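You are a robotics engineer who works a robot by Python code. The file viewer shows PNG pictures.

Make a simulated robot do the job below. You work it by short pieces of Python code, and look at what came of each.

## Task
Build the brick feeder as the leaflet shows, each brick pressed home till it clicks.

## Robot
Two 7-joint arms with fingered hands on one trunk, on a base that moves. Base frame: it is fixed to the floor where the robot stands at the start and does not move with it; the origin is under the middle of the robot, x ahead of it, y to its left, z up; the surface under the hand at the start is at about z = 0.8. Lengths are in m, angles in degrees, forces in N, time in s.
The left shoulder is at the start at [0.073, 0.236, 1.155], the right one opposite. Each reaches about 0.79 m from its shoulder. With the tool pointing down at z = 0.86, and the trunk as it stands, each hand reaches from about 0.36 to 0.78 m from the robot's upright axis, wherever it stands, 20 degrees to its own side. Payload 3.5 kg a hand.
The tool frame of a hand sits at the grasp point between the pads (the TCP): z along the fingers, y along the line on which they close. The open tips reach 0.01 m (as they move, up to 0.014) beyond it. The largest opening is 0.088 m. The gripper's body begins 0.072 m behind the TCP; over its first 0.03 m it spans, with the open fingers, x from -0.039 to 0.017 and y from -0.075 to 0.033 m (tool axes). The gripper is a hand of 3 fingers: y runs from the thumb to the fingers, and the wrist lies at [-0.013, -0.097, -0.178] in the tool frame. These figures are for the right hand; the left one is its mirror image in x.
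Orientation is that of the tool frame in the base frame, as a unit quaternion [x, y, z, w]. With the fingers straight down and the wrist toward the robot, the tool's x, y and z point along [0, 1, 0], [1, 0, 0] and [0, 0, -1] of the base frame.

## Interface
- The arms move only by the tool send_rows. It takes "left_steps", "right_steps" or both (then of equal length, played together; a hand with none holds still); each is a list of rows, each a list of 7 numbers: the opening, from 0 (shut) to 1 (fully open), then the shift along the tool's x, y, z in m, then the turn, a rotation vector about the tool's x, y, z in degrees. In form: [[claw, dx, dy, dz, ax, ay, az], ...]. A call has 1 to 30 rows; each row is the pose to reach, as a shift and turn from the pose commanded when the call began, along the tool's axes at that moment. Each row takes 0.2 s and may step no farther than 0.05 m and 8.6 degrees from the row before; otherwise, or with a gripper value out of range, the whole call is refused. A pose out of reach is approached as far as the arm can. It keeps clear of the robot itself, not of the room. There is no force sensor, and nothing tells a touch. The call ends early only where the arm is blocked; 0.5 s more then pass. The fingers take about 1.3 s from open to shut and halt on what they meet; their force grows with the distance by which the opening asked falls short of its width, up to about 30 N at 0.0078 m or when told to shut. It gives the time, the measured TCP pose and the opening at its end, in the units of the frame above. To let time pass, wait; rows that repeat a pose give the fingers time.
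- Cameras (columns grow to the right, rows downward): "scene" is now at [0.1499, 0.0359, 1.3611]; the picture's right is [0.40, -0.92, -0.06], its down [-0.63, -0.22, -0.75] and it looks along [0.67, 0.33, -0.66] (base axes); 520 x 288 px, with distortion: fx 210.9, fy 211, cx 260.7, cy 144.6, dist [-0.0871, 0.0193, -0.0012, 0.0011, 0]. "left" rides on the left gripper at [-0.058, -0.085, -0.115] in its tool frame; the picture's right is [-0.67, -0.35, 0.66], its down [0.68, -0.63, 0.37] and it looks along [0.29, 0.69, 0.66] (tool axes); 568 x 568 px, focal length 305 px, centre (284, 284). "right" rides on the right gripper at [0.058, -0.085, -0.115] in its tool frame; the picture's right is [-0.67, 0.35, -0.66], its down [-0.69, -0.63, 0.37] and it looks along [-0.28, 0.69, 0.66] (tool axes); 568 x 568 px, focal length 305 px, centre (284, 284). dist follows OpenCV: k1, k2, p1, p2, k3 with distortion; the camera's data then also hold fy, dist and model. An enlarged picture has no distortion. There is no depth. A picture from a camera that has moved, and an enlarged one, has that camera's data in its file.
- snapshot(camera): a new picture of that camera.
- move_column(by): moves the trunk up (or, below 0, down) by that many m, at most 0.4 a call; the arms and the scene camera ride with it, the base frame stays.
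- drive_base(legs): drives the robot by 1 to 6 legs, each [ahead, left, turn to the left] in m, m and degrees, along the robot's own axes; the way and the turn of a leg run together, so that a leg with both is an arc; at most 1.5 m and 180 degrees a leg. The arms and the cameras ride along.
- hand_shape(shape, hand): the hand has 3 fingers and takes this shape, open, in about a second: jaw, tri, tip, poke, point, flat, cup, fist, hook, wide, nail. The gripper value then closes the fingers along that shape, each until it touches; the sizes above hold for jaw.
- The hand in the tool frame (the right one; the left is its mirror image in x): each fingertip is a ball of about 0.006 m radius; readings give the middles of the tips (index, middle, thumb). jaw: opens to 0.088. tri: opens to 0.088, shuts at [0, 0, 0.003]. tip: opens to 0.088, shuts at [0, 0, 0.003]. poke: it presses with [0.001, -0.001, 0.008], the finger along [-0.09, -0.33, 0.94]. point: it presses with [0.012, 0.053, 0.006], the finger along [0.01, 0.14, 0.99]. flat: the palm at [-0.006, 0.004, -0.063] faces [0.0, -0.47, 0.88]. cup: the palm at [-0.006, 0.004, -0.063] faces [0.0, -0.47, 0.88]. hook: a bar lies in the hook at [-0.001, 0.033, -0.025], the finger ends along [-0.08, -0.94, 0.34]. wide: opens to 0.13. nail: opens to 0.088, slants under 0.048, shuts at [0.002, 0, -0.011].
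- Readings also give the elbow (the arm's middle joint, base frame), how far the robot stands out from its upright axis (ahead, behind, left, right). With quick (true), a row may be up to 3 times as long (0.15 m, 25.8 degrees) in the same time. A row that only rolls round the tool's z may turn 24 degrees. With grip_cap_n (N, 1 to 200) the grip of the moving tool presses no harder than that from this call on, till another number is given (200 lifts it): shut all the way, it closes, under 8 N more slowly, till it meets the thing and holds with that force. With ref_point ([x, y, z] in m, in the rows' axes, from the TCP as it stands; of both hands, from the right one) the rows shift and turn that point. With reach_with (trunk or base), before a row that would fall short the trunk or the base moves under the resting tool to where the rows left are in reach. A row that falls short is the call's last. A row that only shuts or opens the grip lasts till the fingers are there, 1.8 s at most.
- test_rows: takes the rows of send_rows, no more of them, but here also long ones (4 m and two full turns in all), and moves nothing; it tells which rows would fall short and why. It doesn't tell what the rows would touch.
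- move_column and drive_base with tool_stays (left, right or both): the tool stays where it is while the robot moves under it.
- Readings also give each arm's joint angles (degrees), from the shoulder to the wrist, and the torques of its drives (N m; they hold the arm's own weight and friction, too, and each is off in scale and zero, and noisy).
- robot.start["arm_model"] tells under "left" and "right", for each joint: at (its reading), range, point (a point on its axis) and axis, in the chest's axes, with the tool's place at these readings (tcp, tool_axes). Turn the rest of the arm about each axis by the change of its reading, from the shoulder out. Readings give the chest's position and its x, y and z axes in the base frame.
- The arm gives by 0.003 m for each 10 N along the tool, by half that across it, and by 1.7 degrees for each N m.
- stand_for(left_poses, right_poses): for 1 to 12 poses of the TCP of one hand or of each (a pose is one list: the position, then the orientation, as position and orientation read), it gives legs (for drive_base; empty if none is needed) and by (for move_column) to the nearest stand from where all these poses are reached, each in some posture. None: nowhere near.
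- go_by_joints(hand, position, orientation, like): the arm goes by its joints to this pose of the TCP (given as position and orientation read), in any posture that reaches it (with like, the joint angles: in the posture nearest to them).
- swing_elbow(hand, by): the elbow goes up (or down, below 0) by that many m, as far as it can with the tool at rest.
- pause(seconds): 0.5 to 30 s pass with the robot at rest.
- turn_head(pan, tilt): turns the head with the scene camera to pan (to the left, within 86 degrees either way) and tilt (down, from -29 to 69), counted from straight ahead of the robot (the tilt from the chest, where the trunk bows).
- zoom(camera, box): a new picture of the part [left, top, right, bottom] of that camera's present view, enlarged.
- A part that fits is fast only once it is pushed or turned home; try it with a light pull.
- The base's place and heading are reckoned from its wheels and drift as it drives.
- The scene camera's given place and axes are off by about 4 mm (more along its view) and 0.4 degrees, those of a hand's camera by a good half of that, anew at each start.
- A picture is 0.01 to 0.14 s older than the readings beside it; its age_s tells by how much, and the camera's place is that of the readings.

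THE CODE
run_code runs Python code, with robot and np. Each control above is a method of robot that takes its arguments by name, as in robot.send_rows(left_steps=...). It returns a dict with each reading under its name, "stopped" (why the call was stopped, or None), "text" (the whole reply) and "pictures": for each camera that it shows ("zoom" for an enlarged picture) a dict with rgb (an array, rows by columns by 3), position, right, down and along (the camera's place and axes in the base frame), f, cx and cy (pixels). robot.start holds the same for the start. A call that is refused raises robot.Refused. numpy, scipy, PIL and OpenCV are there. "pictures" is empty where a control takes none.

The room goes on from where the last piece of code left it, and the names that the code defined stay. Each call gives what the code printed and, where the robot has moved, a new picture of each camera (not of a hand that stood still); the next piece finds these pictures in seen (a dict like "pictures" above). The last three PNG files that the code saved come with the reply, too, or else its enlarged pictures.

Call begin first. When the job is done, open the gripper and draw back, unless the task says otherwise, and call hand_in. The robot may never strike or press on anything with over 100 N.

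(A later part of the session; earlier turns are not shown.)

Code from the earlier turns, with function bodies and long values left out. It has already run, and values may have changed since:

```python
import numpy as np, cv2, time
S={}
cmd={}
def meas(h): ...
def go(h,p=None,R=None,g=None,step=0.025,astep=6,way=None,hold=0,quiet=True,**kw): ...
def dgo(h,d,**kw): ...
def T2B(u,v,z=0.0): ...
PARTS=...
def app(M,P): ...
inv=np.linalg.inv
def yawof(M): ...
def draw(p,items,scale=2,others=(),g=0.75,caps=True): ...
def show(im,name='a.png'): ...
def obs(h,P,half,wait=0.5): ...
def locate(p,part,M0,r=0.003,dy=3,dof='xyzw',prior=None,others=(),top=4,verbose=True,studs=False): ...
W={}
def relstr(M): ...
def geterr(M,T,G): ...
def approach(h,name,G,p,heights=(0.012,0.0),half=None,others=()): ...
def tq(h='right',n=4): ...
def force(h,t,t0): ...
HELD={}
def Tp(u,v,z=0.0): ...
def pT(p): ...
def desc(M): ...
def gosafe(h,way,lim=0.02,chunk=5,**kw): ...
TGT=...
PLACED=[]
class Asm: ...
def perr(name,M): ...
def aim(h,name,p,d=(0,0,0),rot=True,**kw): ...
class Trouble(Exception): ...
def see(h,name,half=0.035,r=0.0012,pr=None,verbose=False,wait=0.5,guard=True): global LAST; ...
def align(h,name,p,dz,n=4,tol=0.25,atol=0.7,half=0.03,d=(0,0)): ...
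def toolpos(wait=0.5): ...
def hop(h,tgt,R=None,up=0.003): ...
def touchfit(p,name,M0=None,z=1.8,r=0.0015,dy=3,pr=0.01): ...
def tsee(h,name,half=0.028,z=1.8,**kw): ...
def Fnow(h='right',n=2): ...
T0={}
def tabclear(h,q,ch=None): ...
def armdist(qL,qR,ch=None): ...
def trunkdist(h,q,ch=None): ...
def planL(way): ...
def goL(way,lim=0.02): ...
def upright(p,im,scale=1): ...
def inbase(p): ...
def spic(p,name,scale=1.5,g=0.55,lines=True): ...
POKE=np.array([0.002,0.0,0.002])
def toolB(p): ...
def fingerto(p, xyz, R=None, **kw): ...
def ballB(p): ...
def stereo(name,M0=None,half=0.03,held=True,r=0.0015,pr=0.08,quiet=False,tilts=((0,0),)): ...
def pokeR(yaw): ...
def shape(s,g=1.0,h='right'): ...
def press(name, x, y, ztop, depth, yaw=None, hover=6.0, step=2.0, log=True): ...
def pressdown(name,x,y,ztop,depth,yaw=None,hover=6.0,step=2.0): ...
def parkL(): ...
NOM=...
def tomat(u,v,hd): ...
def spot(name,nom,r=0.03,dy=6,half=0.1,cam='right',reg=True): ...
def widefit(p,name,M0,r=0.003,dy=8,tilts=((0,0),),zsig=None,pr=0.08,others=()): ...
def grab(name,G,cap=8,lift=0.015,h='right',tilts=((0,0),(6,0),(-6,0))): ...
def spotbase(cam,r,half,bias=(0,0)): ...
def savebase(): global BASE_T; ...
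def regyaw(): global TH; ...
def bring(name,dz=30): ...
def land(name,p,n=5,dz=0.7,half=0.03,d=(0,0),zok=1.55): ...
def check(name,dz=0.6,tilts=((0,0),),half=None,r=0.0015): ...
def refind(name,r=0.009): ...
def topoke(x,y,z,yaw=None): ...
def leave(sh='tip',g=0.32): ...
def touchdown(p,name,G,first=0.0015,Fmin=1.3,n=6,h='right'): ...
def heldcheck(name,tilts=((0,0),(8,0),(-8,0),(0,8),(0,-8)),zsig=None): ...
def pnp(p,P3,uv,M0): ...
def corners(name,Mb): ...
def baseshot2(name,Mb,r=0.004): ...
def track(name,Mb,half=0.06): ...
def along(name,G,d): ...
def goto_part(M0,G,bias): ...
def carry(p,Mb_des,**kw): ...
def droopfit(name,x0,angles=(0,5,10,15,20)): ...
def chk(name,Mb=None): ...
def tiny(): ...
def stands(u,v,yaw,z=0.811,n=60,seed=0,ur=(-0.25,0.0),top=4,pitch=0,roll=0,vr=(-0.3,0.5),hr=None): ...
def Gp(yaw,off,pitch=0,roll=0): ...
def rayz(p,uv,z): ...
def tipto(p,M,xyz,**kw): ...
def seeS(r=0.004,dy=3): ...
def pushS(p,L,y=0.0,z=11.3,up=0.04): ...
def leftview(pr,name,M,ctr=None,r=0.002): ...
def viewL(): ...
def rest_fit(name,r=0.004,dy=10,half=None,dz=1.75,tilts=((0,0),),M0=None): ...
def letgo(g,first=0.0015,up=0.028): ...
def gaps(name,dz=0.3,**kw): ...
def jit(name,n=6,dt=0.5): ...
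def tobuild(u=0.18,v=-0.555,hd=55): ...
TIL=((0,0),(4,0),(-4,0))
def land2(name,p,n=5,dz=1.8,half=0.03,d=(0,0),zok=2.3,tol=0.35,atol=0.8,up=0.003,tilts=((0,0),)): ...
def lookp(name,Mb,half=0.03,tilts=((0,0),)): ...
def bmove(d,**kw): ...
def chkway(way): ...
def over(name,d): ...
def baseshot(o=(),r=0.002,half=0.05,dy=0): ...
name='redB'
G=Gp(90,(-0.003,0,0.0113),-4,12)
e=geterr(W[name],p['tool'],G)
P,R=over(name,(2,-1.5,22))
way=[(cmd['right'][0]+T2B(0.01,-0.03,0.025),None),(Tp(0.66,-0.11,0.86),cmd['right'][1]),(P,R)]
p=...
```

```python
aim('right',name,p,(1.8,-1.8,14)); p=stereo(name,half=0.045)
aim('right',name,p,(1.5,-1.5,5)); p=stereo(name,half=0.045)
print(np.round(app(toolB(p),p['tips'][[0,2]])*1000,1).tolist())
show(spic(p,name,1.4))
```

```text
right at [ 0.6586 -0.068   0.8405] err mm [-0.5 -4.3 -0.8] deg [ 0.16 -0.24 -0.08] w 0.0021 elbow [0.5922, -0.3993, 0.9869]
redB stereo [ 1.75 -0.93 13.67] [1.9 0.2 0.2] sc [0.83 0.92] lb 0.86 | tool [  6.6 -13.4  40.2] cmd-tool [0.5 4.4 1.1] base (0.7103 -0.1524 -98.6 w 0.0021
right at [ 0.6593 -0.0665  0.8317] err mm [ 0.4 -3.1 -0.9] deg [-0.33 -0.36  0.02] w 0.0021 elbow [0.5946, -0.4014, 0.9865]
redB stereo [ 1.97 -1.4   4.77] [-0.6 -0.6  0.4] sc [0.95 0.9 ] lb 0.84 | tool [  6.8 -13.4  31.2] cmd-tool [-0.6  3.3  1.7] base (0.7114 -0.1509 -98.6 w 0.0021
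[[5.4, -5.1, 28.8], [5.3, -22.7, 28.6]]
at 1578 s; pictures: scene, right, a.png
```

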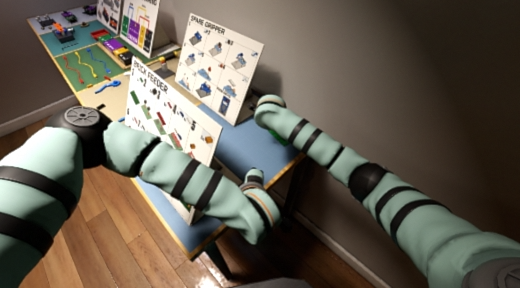

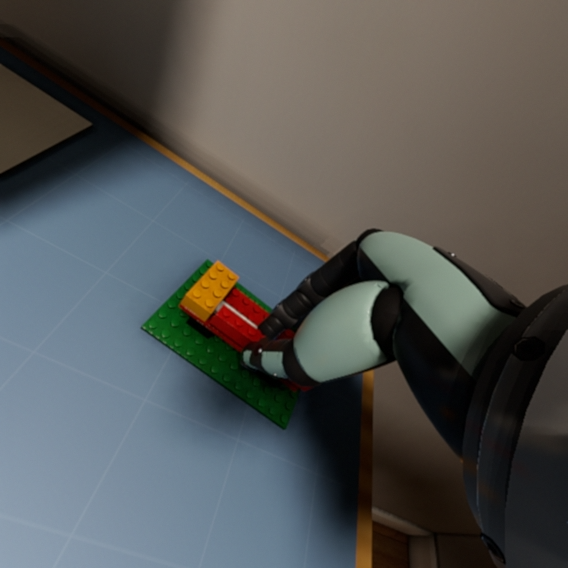

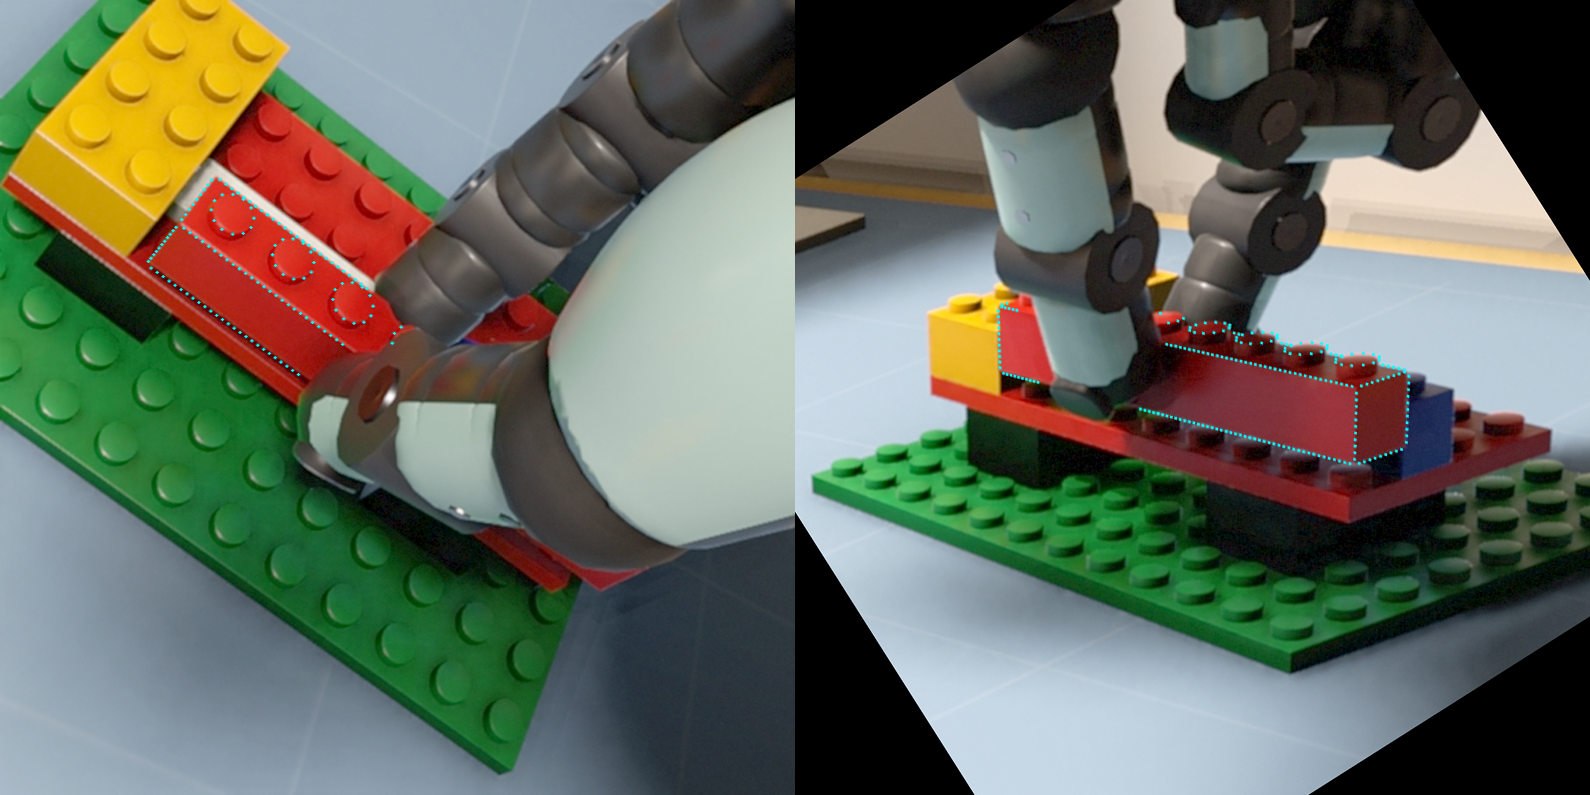

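```python
T0['right']=tq()
aim('right',name,p,(1.5,-1.3,2.4)); p=stereo(name,half=0.045); print(Fnow(n=1))
aim('right',name,p,(-0.3,0.3,2.2),step=0.002); p=stereo(name,half=0.045); print(Fnow(n=1))
print(np.round(app(toolB(p),p['tips'][[0,2]])*1000,1).tolist())
show(spic(p,name,1.4))
```

```text
right at [ 0.6579 -0.0669  0.8287] err mm [-1.  -3.9 -1.6] deg [-0.28 -0.24 -0.07] w 0.004 elbow [0.5913, -0.3994, 0.9877]
redB stereo [ 1.46 -3.73  2.12] [-0.9 -0.1  2.3] sc [0.94 0.86] lb 0.84 | tool [  5.8 -16.1  28.5] cmd-tool [0.4 4.2 1.1] base (0.7129 -0.1523 -97.2 w 0.004
[-0.6 -0.2  0.2]
right at [ 0.6626 -0.0663  0.829 ] err mm [-0.4 -4.9 -1.4] deg [-0.04 -0.07 -0.02] w 0.0035 elbow [0.587, -0.3935, 0.988]
redB stereo [ 0.07 -2.    2.15] [-0.8  0.9 -3.3] sc [0.95 0.87] lb 0.83 | tool [  5.3 -14.   28.3] cmd-tool [0.5 4.3 1.4] base (0.7149 -0.1517 -98.7 w 0.0046
[-0.1 -0.1  0.2]
[[4.1, -6.1, 26.5], [3.9, -23.3, 24.8]]
at 1583 s; pictures: scene, right, a.png
```

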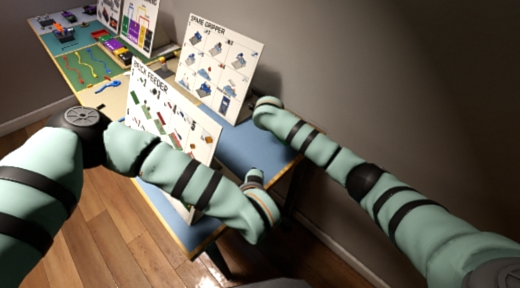

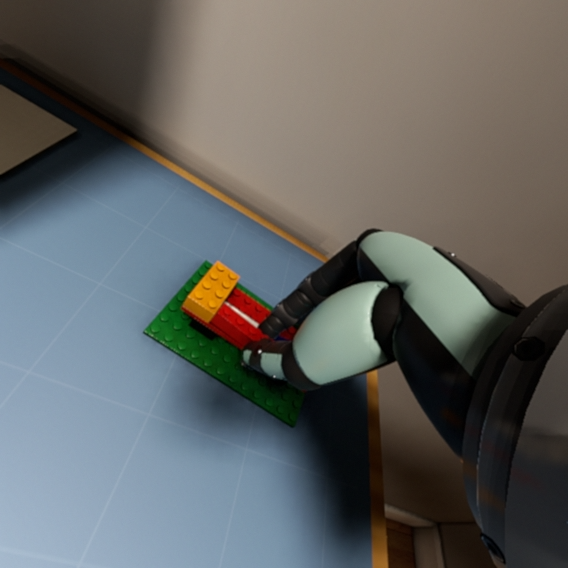

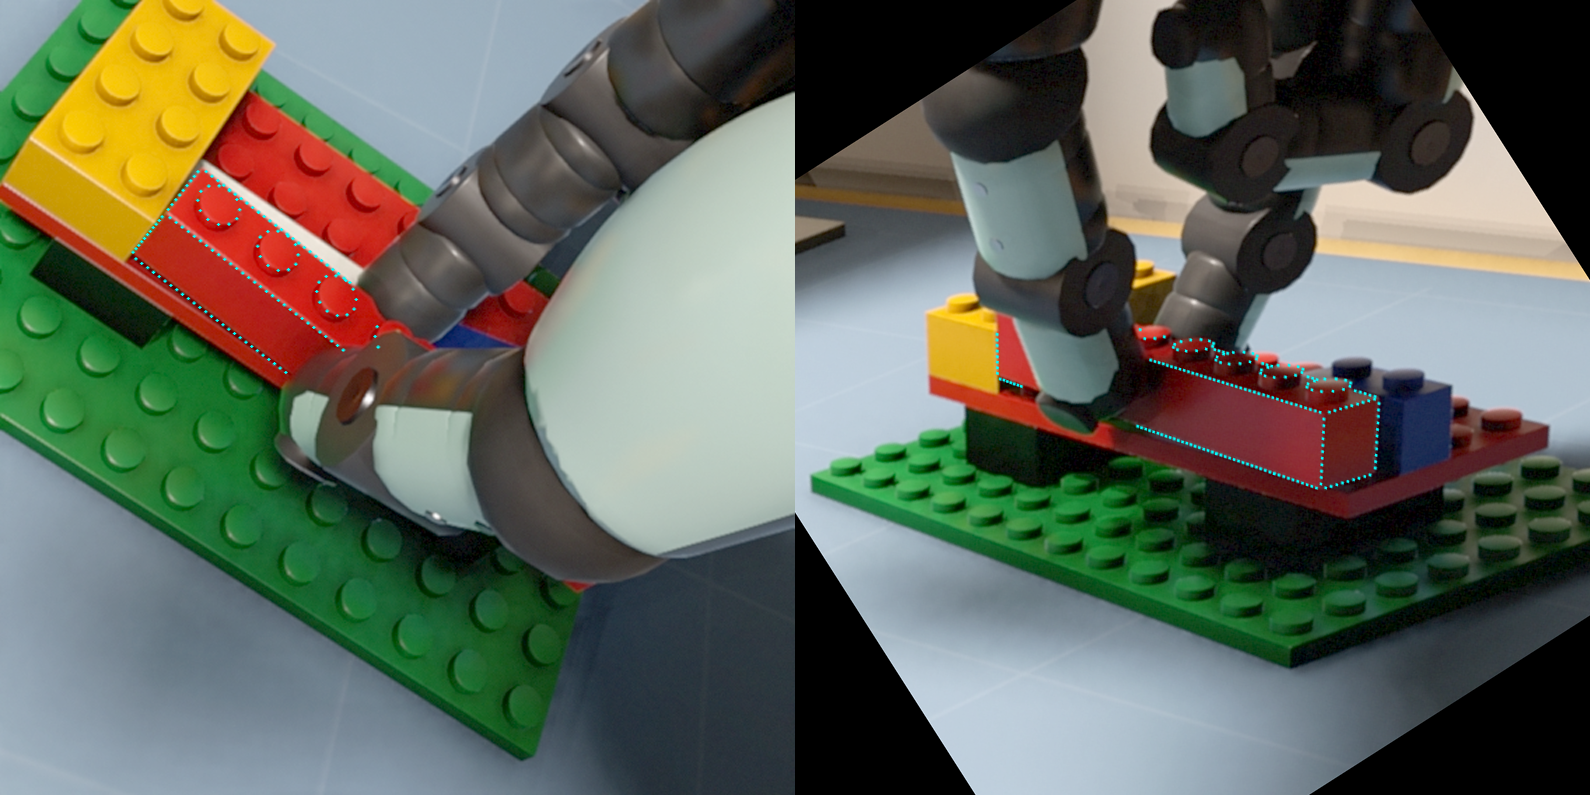

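```python
for i in range(3):
    aim('right',name,p,(-0.1,0.25,2.0),step=0.002); p=stereo(name,half=0.045); print(Fnow(n=1))
    e,a=perr(name,p['M'])
    if np.hypot(e[0],e[1])<0.45 and abs(a[2])<0.6: break
print(np.round(app(toolB(p),p['tips'][[0,2]])*1000,1).tolist())
show(spic(p,name,1.4))
```

```text
right at [ 0.6648 -0.0652  0.8297] err mm [-0.1 -4.  -0.5] deg [-0.36 -0.23 -0.16] w 0.0033 elbow [0.5881, -0.396, 0.9886]
redB stereo [ 0.89 -0.66  2.02] [ 1.6 -0.4  1.4] sc [0.91 0.86] lb 0.85 | tool [  5.3 -13.3  28.4] cmd-tool [0.2 4.3 0.9] base (0.7164 -0.1515 -97.8 w 0.0032
[ 0.5  0.5 -0.4]
right at [ 0.6656 -0.0633  0.8316] err mm [-0.6 -3.   1.4] deg [-0.29 -0.27  0.05] w 0.0032 elbow [0.5926, -0.3931, 0.9895]
redB stereo [ 0.21 -0.47  3.18] [-0.  -0.6  1. ] sc [0.96 0.88] lb 0.84 | tool [  4.5 -12.8  29.6] cmd-tool [ 0.6  2.6 -0.8] base (0.7170 -0.1496 -97.4 w 0.0032
[-0.   0.1  0.1]
right at [ 0.6676 -0.0641  0.8286] err mm [ 0.6 -4.  -0.5] deg [-0.43  0.02  0.07] w 0.0031 elbow [0.5901, -0.398, 0.9902]
redB stereo [-0.12  0.25  2.57] [-0.5 -0.1 -0.1] sc [0.96 0.88] lb 0.84 | tool [  4.7 -11.8  28.2] cmd-tool [0.2 4.  0.3] base (0.7170 -0.1506 -97.1 w 0.0049
[-0.2  0.1  0.1]
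[[3.6, -3.9, 26.3], [3.9, -20.5, 26.6]]
at 1588 s; pictures: scene, right, a.png
```

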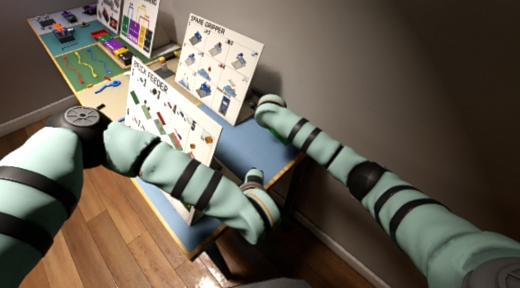

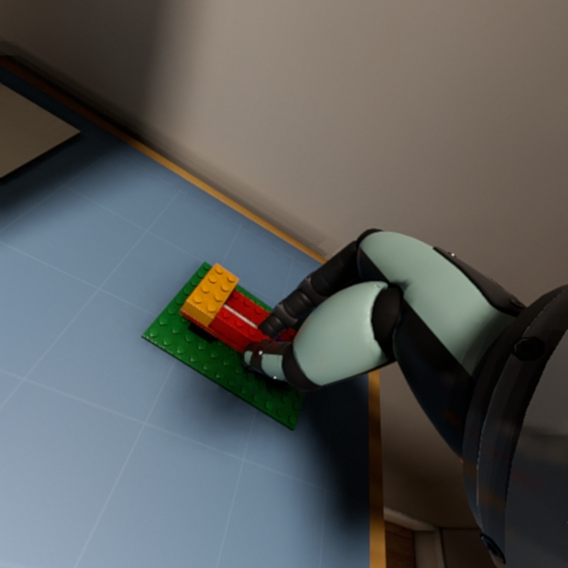

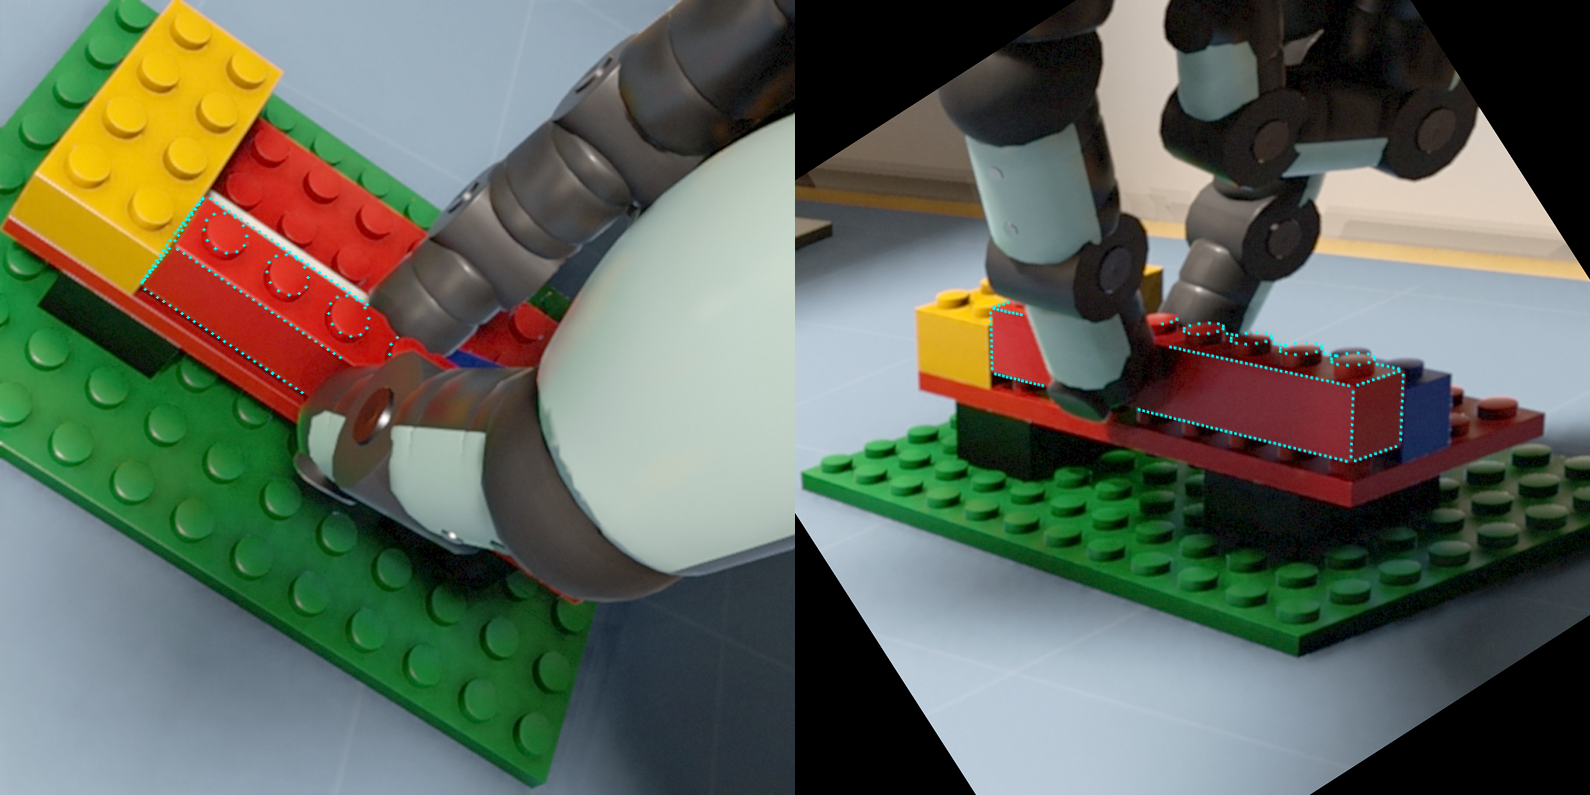

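```python
bmove((-0.2,0.3,-1.3)); p=stereo(name,half=0.045); F=Fnow(n=1); print(F)
e,a=perr(name,p['M'])
if np.hypot(e[0],e[1])<0.5 and abs(a[2])<0.7 and e[2]<1.9:
    letgo(0.135); p=rest_fit(name,dz=1.4,r=0.002,dy=3,tilts=TIL)
show(spic(p,name,1.4))
```

```text
right at [ 0.668  -0.064   0.8281] err mm [ 0.7 -4.1  0.3] deg [-0.43  0.02  0.07] w 0.005 elbow [0.5901, -0.398, 0.9902]
redB stereo [-0.13  0.21  1.92] [-1.3  0.6  0.1] sc [0.96 0.85] lb 0.82 | tool [  4.7 -11.8  27.9] cmd-tool [ 0.   4.2 -0.7] base (0.7175 -0.1507 -97.3 w 0.005
[ 0.3  0.2 -0.9]
at 1590 s; pictures: scene, a.png
```

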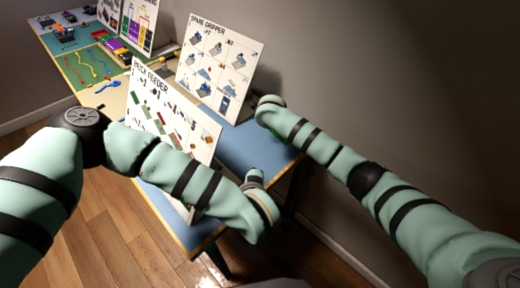

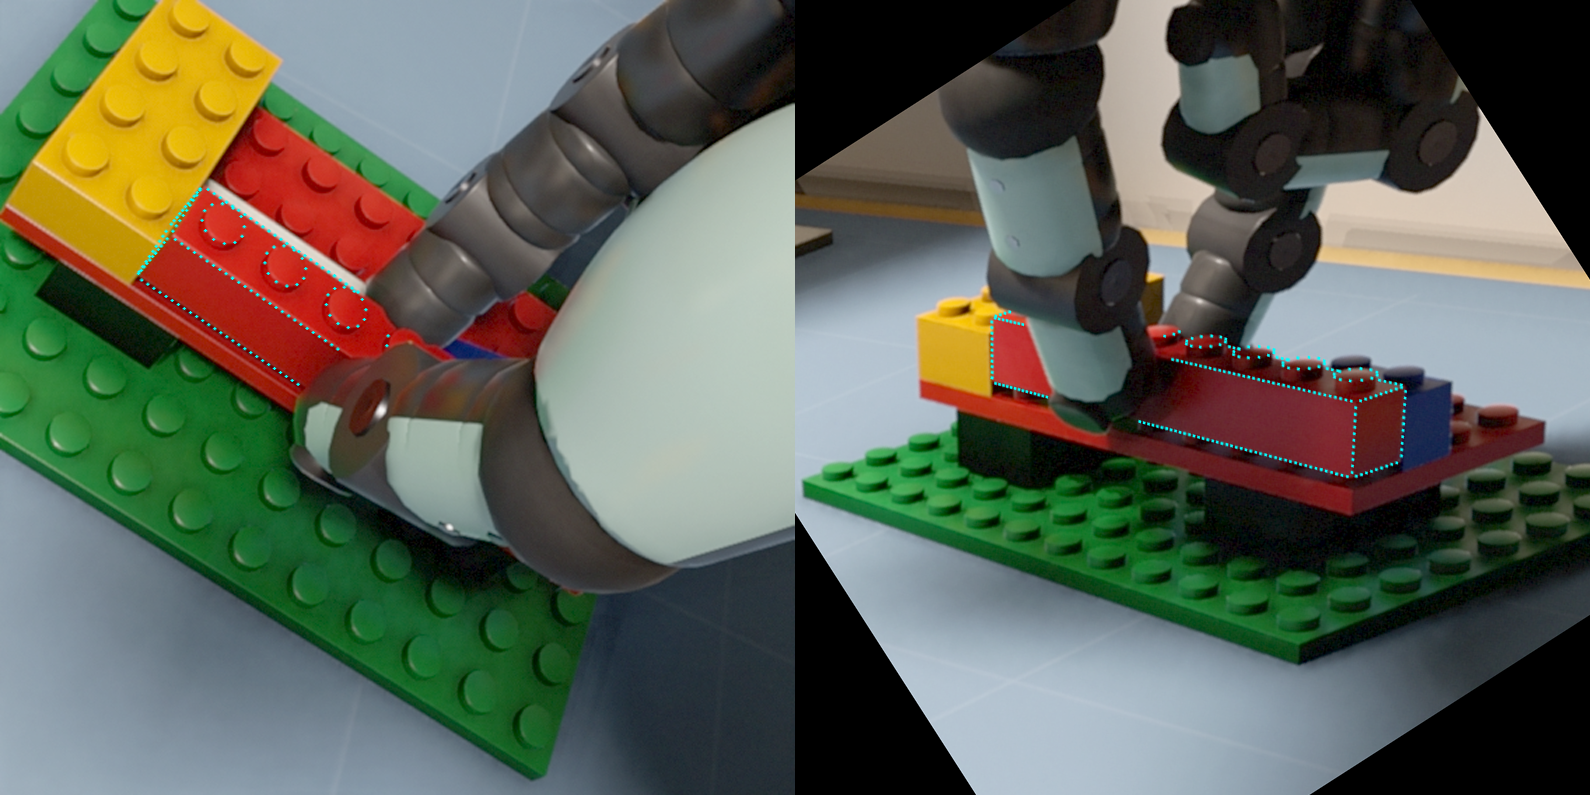

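```python
letgo(0.13,first=0.002); p=rest_fit(name,dz=1.4,r=0.002,dy=3,tilts=TIL)
show(spic(p,name,1.4))
```

```text
right at [ 0.6668 -0.0634  0.8554] err mm [-0.5 -3.5 -0.4] deg [-0.35  0.1   0.08] w 0.0099 elbow [0.5916, -0.3917, 0.9899]
redB stereo [-0.   -0.44  1.59] [0.6 0.1 0. ] sc [0.94 0.84] lb 0.87 | tool [  4.3 -12.7  54.9] cmd-tool [1.4 2.1 0.4] base (0.7172 -0.1489 -97.3 w 0.0106
at 1593 s; pictures: scene, right, a.png
```

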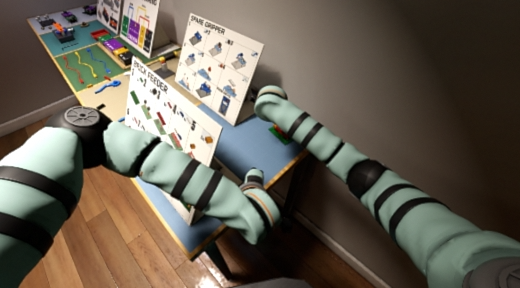

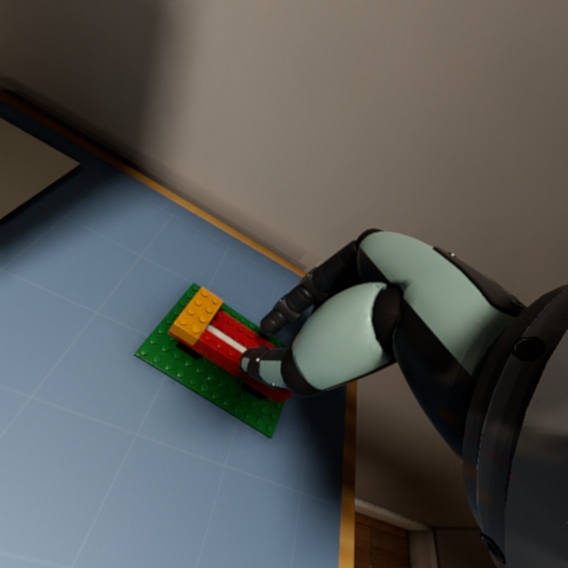

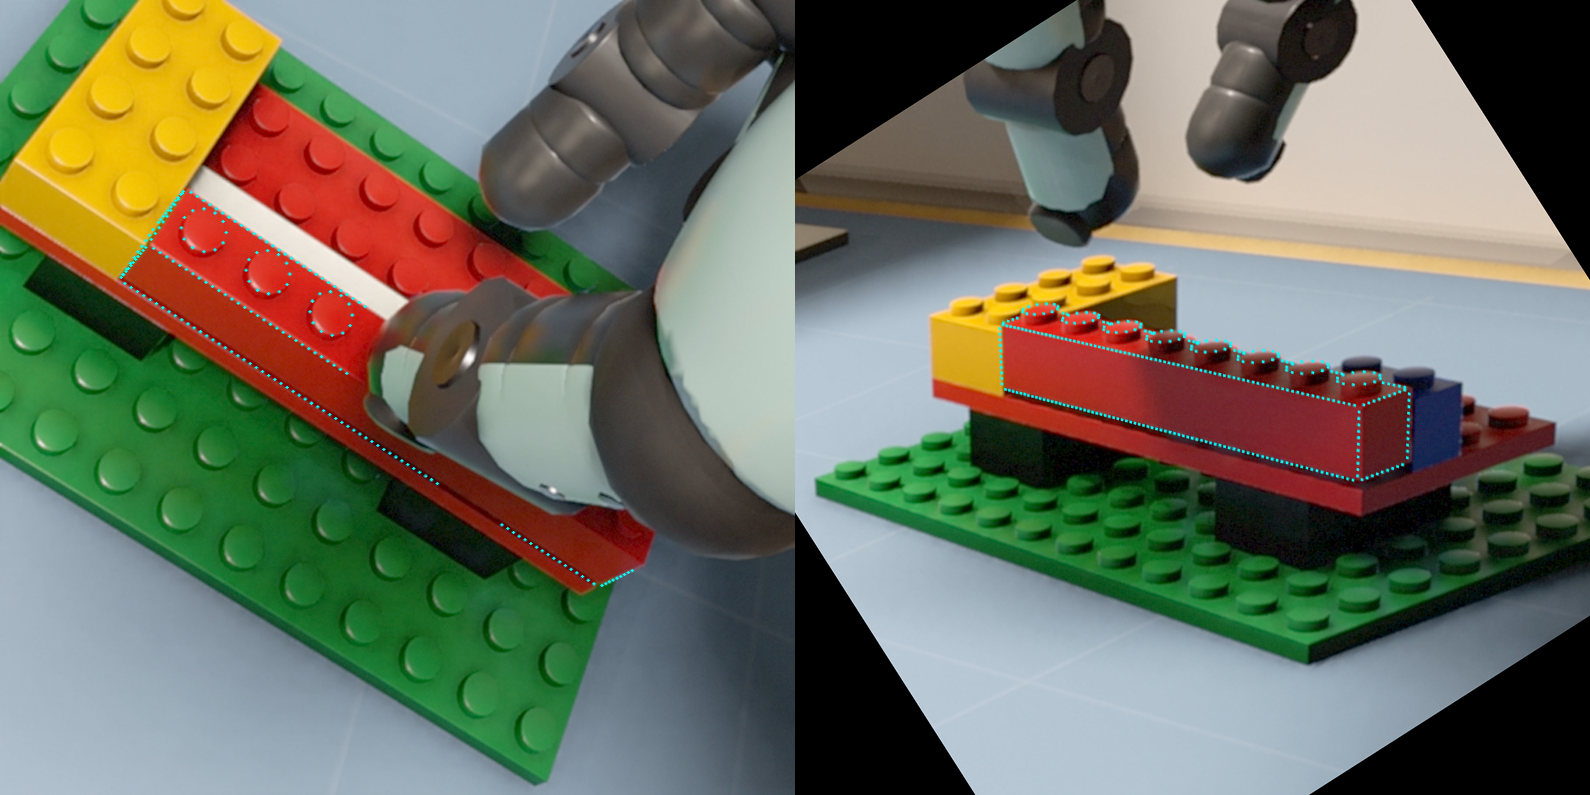

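```python
dgo('right',[0,0,0.02])
ok=topoke(8,-11.5,55)
if ok:
    press(name,8.5,-11.5,28.7,4.5)
    dgo('right',[0,0,0.012])
    p=gaps(name,dz=1.2,tilts=TIL); show(spic(p,name,1.3))
```

```text
plan q [ 64.  58. -75.  82.  59. -16.  38.] err 0.0 {'BF': (0.106, 'wrist'), 'SG': (0.13, 'palm'), 'wall': (0.042, 'wrist')}
right at [ 0.6665 -0.0663  0.8692] err mm [-0.7 -4.6 -0.2] deg [-0.26 -0.32 -0.22] w 0.0001 elbow [0.6457, -0.4436, 1.008]
right at [ 0.6652 -0.0684  0.8616] err mm [-1.9 -4.8 -1.5] deg [-0.36 -0.31  0.13] w 0.0001 elbow [0.6821, -0.4868, 1.029]
right at [ 0.6668 -0.0697  0.8562] err mm [-0.3 -4.3 -0.6] deg [-0.14 -0.48 -0.26] w 0.0001 elbow [0.7054, -0.4975, 1.0753]
right at [ 0.6667 -0.0698  0.8551] err mm [-0.3 -4.1 -0.4] deg [-0.24 -0.05 -0.01] w 0.0001 elbow [0.7104, -0.4864, 1.0995]
arrived q [63.8, 59.2, -74.2, 84.6, 56.3, -17.3, 42.0] {'BF': (0.12, 'wrist'), 'SG': (0.134, 'palm'), 'wall': (0.046, 'wrist')}
right at [ 0.669  -0.0676  0.844 ] err mm [-1.3 -4.5  0.9] deg [-0.5  -0.27 -0.08] w 0.0001 elbow [0.7057, -0.4837, 1.0936]
right at [ 0.6687 -0.0672  0.8351] err mm [-2.  -4.2  2.9] deg [-0.02 -0.07  0.05] w 0.0001 elbow [0.7025, -0.4809, 1.0886]
press (8.5, -11.5) depth 4.5 F [-0.5  2.4 -8.1] tip [2.  0.9 2.5] sb 0.81
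right at [ 0.6699 -0.0662  0.8418] err mm [-0.8 -3.2 -0.9] deg [-0.38 -0.07  0.07] w 0.0001 elbow [0.7064, -0.4863, 1.0941]
right at [ 0.6691 -0.0666  0.8555] err mm [-1.6 -3.6  0.8] deg [-0.27 -0.07  0.06] w 0.0001 elbow [0.706, -0.4868, 1.1024]
redB stereo [-0.04  0.15  1.3 ] [ 2.1 -0.1  0.1] sc [0.86 0.89] lb 0.89 | tool [ 8.5 -9.2 53. ] cmd-tool [0.8 4.1 0.5] base (0.7177 -0.1498 -97.3 w 0.0001
   gaps [1.1 1.2 1.4 1.5] at [[-24, -16], [40, -16], [-24, -8], [40, -8]]
at 1607 s; pictures: scene, right, a.png
```

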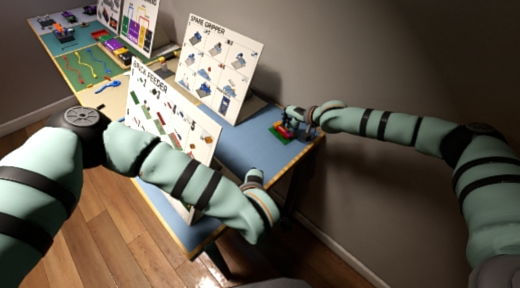

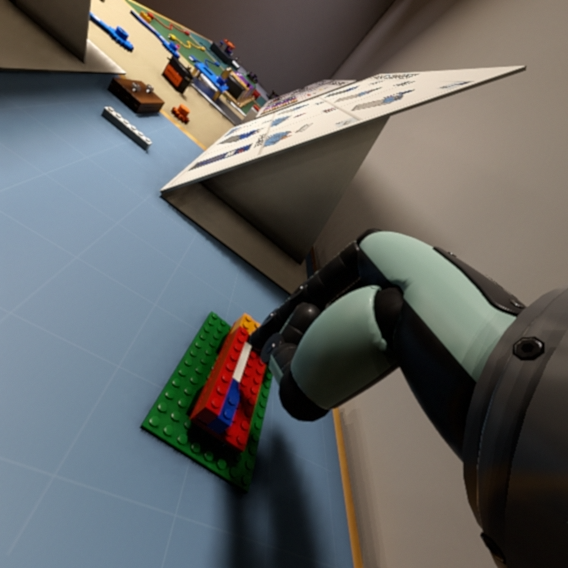

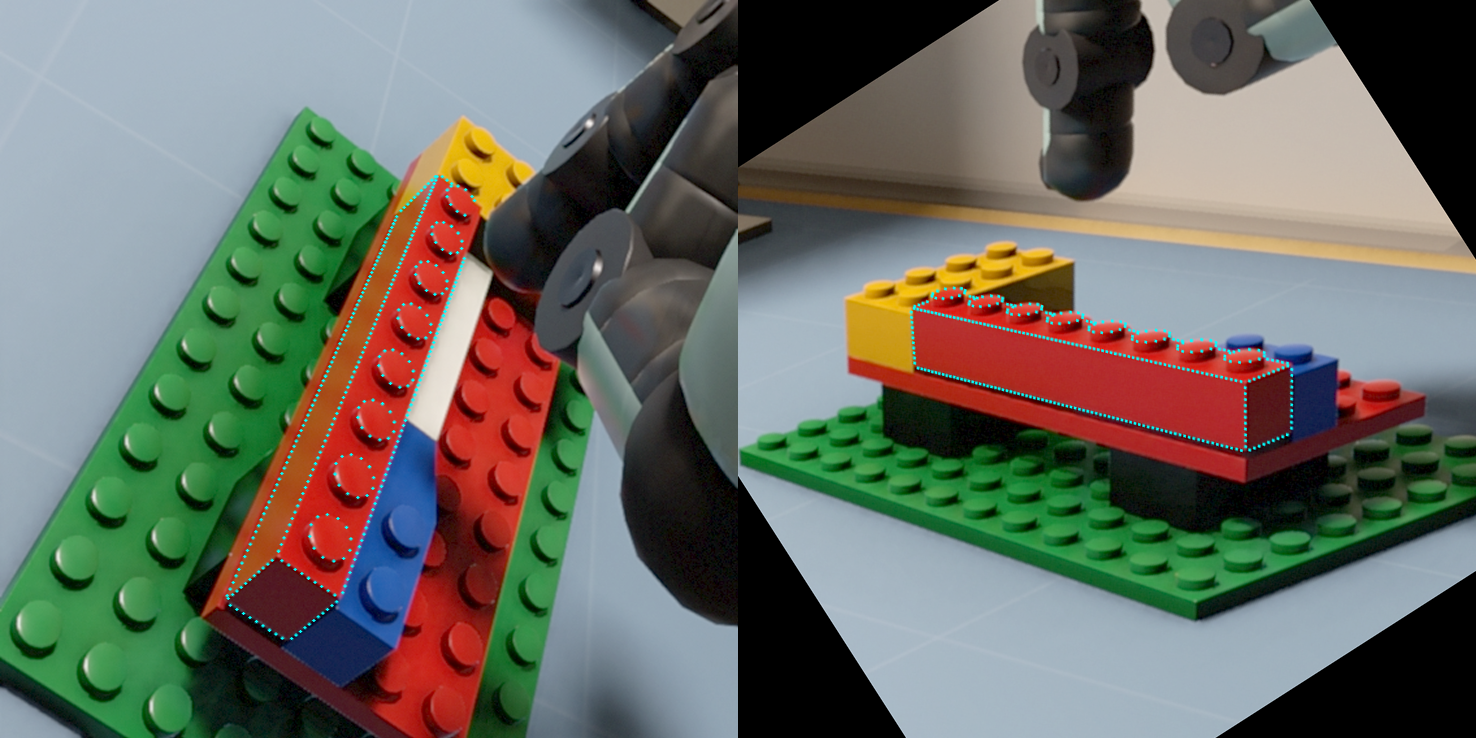

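```python
code='''
def press2(name,x,y,ztop,depths,yaw=None,hover=6.0,tolx=4.0,toly=2.2,Fmax=36):
    o=[(PARTS[name],W['base']@TGT[name])] if name not in PLACED else []
    R=pokeR(yawof(W['base'])+180 if yaw is None else yaw)
    p=baseshot(o); b=ballB(p)
    if np.hypot(b[0]-x,b[1]-y)>3 and b[2]<ztop+6+hover-1: fingerto(p,(b[0],b[1],ztop+6+hover+1)); p=baseshot(o)
    fingerto(p,(x,y,ztop+6+hover),R,step=0.015); p=baseshot(o)
    b=app(toolB(p),POKE)*1000; t0=np.array(S['right_joint torques']); Bx=p['B'][:3,:3]
    c=cmd['right'][0]+Bx@(np.array([x,y,ztop+6+3.0])-b)/1000
    go('right',way=[(c,None),(c,None)]); d0=-3
    for d in depths:
        way=[(c-[0,0,(3+t)/1000],None) for t in np.linspace(d0,d,int(np.ceil((d-d0)/2))+1)[1:]]; d0=d
        ok=go('right',way=way+[way[-1]],quiet=True)
        p=baseshot(o); F=force('right',S['right_joint torques'],t0); b=ballB(p); bn=app(toolB(p),POKE)*1000
        print('  press',(x,y),'d',d,'F',np.round(F,1),'ball',np.round(b,1),'nom',np.round(bn,1),'base',desc(W['base'])[1:16],'sb %.2f'%p['sb'])
        m=(b+bn)/2
        if not ok or abs(m[0]-x)>tolx or abs(m[1]-y)>toly or F[2]<-Fmax: print('  stop'); break
    go('right',way=[(c-[0,0,(3+d0)/2000],None),(c,None),(c+[0,0,(hover-3)/1000],None)])
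    return F
import builtins,io,contextlib
_go=go
def go(h,*a,**kw):
    buf=io.StringIO()
    with contextlib.redirect_stdout(buf): r=_go(h,*a,**kw)
    t=buf.getvalue()
    if 'STOPPED' in t or (t and np.linalg.norm(meas(h)[0]-cmd[h][0])>0.007): print(t,end='')
    return r
'''
open('lib35.py','a').write(code); exec(code)
press2(name,8.5,-11.6,28.4,(6,11,15))
dgo('right',[0,0,0.012])
p=gaps(name,dz=0.3,tilts=((0,0),(0,1.5),(0,-1.5))); show(spic(p,name,1.3))
```

```text
press (8.5, -11.6) d 6 F [-0.1 -1.4 -4.6] ball [  6.9 -13.5  33.7] nom [  6.9 -13.1  33.1] base (0.7175 -0.1506 sb 0.79
right at [ 0.668  -0.0669  0.8355] err mm [-1.5 -4.1  8.7] deg [ 0.19 -0.09  0.03] w 0.0001 elbow [0.7028, -0.4776, 1.0853]
  press (8.5, -11.6) d 11 F [  1.    0.1 -16. ] ball [  7.1 -13.2  33.9] nom [  7.5 -12.8  33.1] base (0.7179 -0.1506 sb 0.79
right at [ 0.6677 -0.0646  0.8348] err mm [-1.8 -1.8 12. ] deg [ 0.41 -0.3  -0.13] w 0.0001 elbow [0.703, -0.4799, 1.0874]
  press (8.5, -11.6) d 15 F [ -1.8  -5.7 -19.7] ball [  5.6 -12.3  31.9] nom [  5.6 -12.8  32.5] base (0.7184 -0.1501 sb 0.78
redB stereo [-0.26  0.21  0.07] [ 0.3 -0.1  0.3] sc [0.82 0.83] lb 0.89 | tool [ -0.  -10.4  55.7] cmd-tool [0.1 4.1 0.6] base (0.7174 -0.1580 -96.8 w 0.0001
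   gaps [0.  0.1 0.  0.2] at [[-24, -16], [40, -16], [-24, -8], [40, -8]]
at 1618 s; pictures: scene, a.png
```

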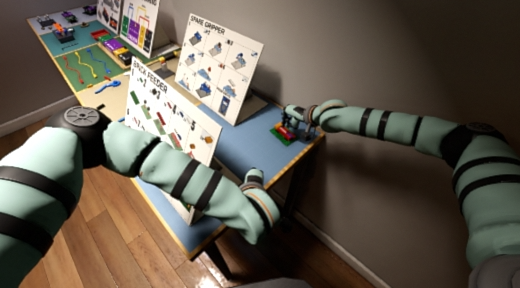

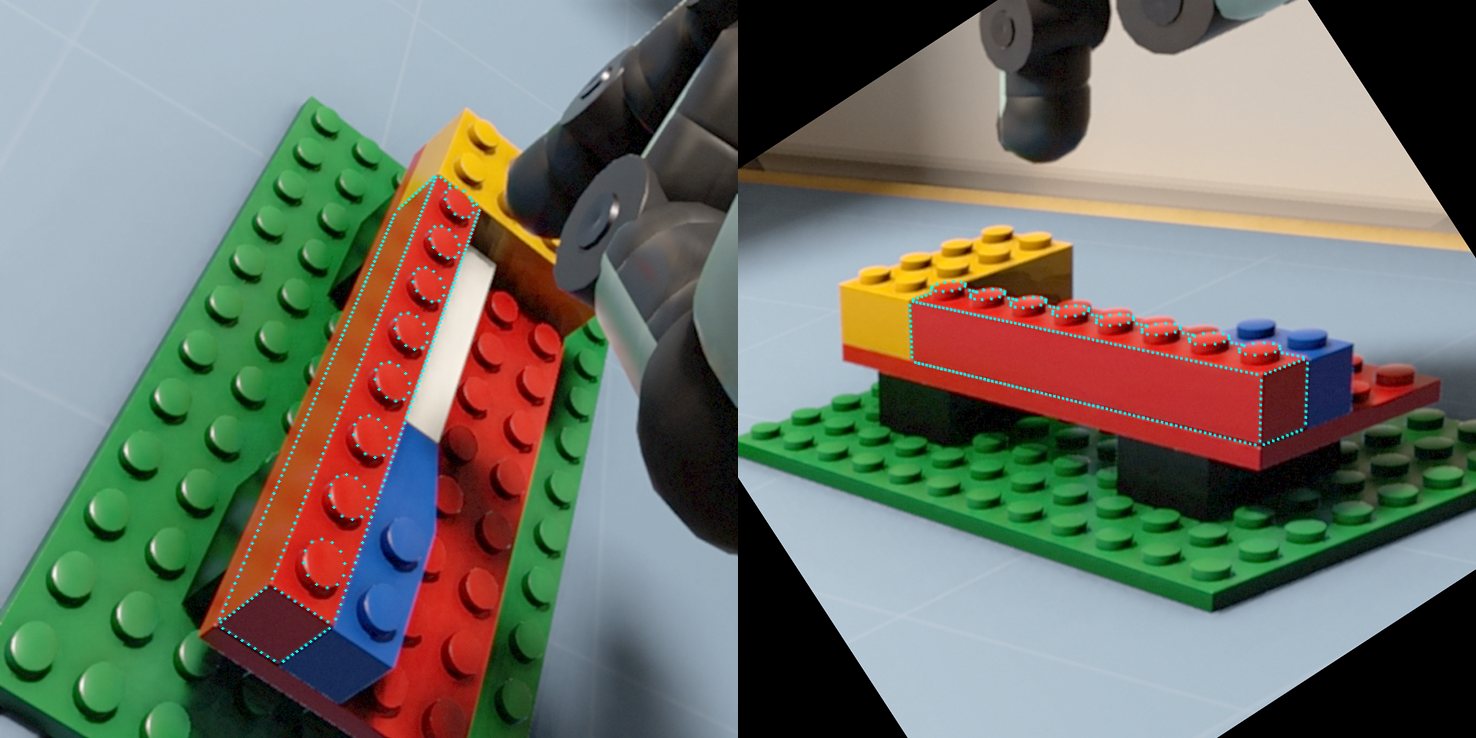

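```python
code=open('lib35.py').read()
i=code.index('def press2'); j=code.index('import builtins')
c2=code[i:j].replace("go('right',way=[(c-[0,0,(3+d0)/2000],None),(c,None),(c+[0,0,(hover-3)/1000],None)])","go('right',way=[(c-[0,0,(3+t)/1000],None) for t in np.linspace(d0,-3,int(np.ceil((d0+3)/2))+1)[1:]]+[(c+[0,0,(hover-3)/1000],None)])")
open('lib36.py','w').write(c2); exec(c2)
press2(name,25,-11.3,27.2,(7,13))
press2(name,-14.5,-11.3,27.2,(7,13))
dgo('right',[0,0,0.012])
p=gaps(name,dz=0.1); show(spic(p,name,1.3,lines=False))
```

```text
right at [ 0.6681 -0.0921  0.835 ] err mm [-1.9 -4.1  6.7] deg [ 0.19 -0.02  0.09] w 0.0001 elbow [0.709, -0.5075, 1.0856]
  press (25, -11.3) d 7 F [ -0.3   1.3 -13.1] ball [ 25.7 -12.2  30.5] nom [ 25.5 -11.9  31.9] base (0.7168 -0.1572 sb 0.76
right at [ 0.6681 -0.0918  0.8349] err mm [-1.9 -3.8 12.6] deg [ 0.41 -0.12 -0.05] w 0.0001 elbow [0.7102, -0.509, 1.0823]
  press (25, -11.3) d 13 F [ -0.4   1.9 -22.8] ball [ 24.6 -11.6  31. ] nom [ 25.3 -11.9  31.9] base (0.7164 -0.1577 sb 0.74
right at [ 0.6704 -0.0513  0.8347] err mm [-0.5 -3.3  7.2] deg [ 0.06 -0.19 -0.1 ] w 0.0001 elbow [0.6985, -0.462, 1.0914]
  press (-14.5, -11.3) d 7 F [  0.6   3.5 -13.5] ball [-12.5 -11.7  30.4] nom [-14.1 -11.2  31.5] base (0.7183 -0.1567 sb 0.80
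right at [ 0.6694 -0.0529  0.8333] err mm [-1.5 -4.9 11.8] deg [ 0.53 -0.07 -0.1 ] w 0.0001 elbow [0.7, -0.463, 1.0881]
  press (-14.5, -11.3) d 13 F [ -1.1   3.1 -23.5] ball [-14.4 -12.1  30.5] nom [-12.7 -11.7  31.4] base (0.7172 -0.1564 sb 0.80
redB stereo [-0.13  0.13 -0.07] [0.5 0.2 0.2] sc [0.78 0.79] lb 0.88 | tool [-13.6  -9.2  52.5] cmd-tool [-0.1  3.2 -0.2] base (0.7178 -0.1559 -96.8 w 0.0001
   gaps [ 0.  -0.2  0.1 -0.1] at [[-24, -16], [40, -16], [-24, -8], [40, -8]]
at 1637 s; pictures: scene, right, a.png
```

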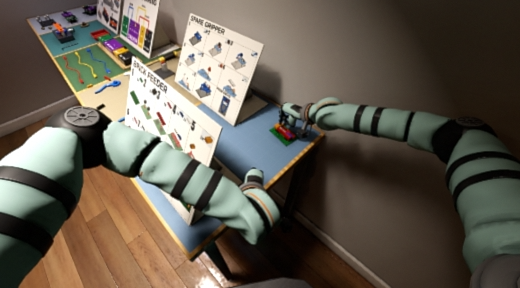

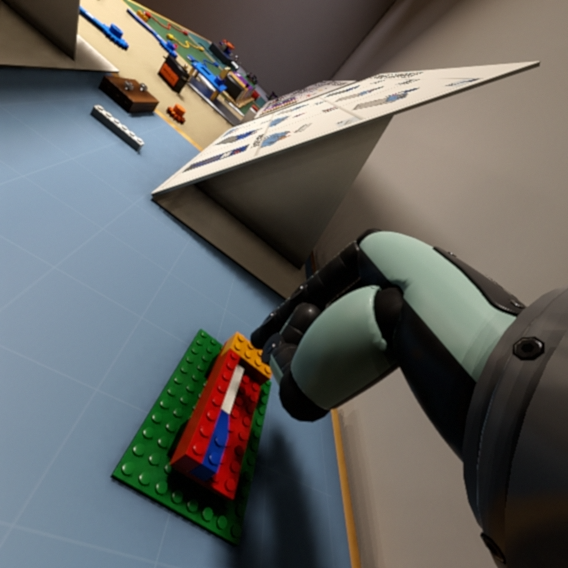

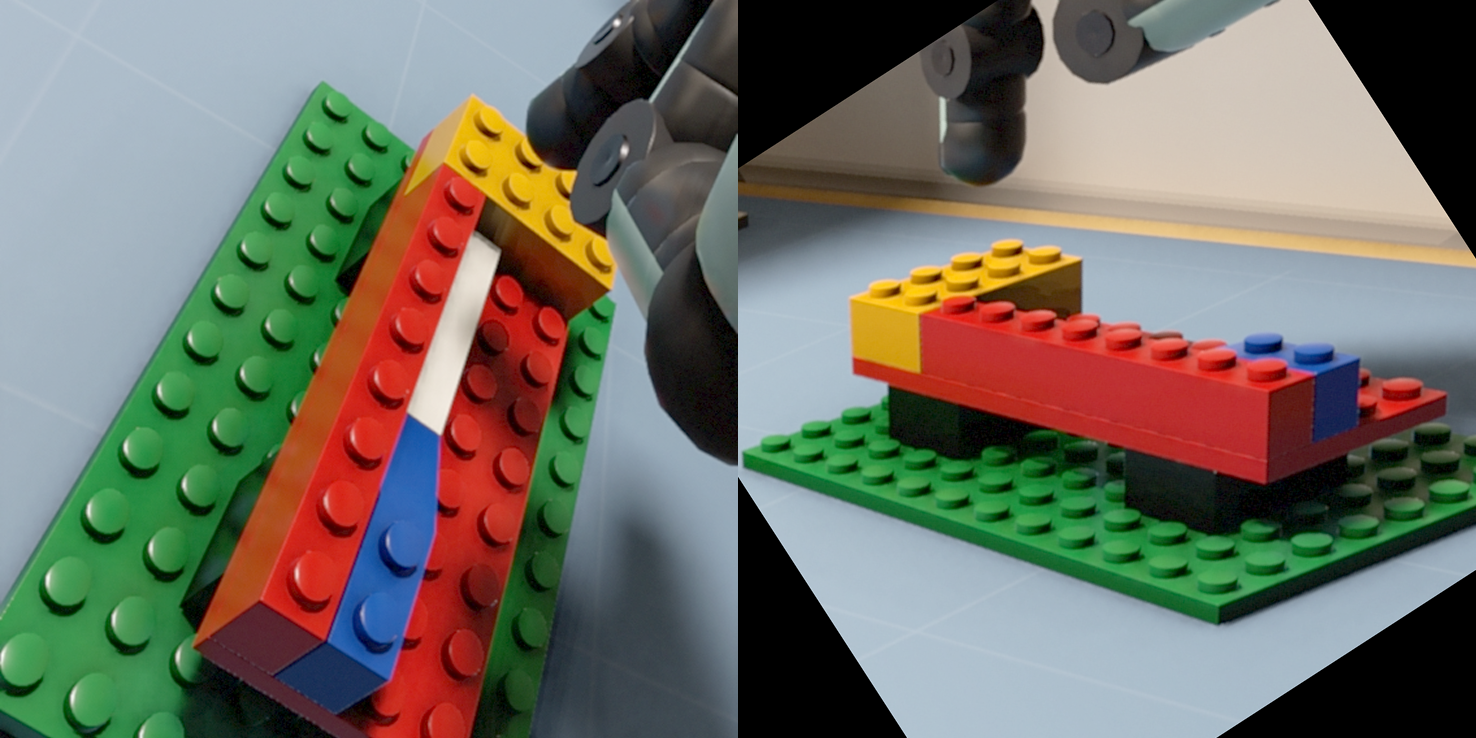

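```python
PLACED.append('redB'); ASM=Asm(); savebase()
NOM['redX']=(0.257,0.317,-94)
ok=leave('tip',0.2); print(ok,S['right_joint angles'])
stands(0.257,0.317,-4,n=70,roll=12,ur=(-0.3,-0.1),vr=(0.1,0.6),hr=(-40,20),top=5)
tiny()
```

```text
BASE_T [  0.7178  -0.1559 -96.8216]
plan q [ 90.  59. -85.  96.  79. -65.  81.] err 0.0 {'SG': (0.111, 'palm'), 'wall': (0.036, 'wrist'), 'BF': (0.125, 'cam')}
arrived q [87.6, 59.9, -81.2, 97.4, 79.0, -69.1, 82.2] {'SG': (0.118, 'palm'), 'wall': (0.058, 'wrist'), 'BF': (0.121, 'cam')}
ikerr 0.000 leaf 0.092 table 0.096 arm 0.050 trunk -0.002 margin 9 [ 82. 112. -34. 126. 140. -92.  59.]
left arrived [74.2, 112.7, -25.0, 124.1, 142.2, -93.8, 57.9] [0.15  0.376 0.361]
plan q [108.  67. -80. 103. 103. -87.  89.] err 0.0 {'BF': (0.127, 'cam'), 'SG': (0.139, 'palm'), 'wall': (0.072, 'upper')}
arrived q [107.7, 67.2, -79.0, 103.9, 103.6, -89.0, 90.3] {'wall': (0.076, 'upper')}
plan q [ 124.   66.  -85.  118.  117. -102.  121.] err 0.0 {'wall': (0.089, 'upper')}
True [124.9, 65.7, -84.8, 119.0, 118.5, -103.7, 122.4]
(array([ -0.24,   0.7 , -31.87]), 54, array([ 66.,  31., -60.,  61.,  83., -49.,  27.]), {'BF': (0.049, 'palm')})
(array([ -0.29,   0.76, -15.14]), 52, array([ 55.,  49., -49.,  60.,  91., -48.,  17.]), {'BF': (0.049, 'palm')})
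(array([-0.3 ,  0.73, -5.89]), 48, array([ 45.,  61., -47.,  76.,  83., -45.,  34.]), {'BF': (0.049, 'palm')})
(array([ -0.27,   0.74, -27.47]), 47, array([ 64.,  31., -50.,  49.,  88., -52.,  13.]), {'BF': (0.049, 'palm')})
(array([ -0.26,   0.6 , -31.71]), 47, array([ 70.,  24., -69.,  65.,  71., -49.,  48.]), {'BF': (0.049, 'palm')})
at 1660 s; pictures: scene, right, left, t.png
```

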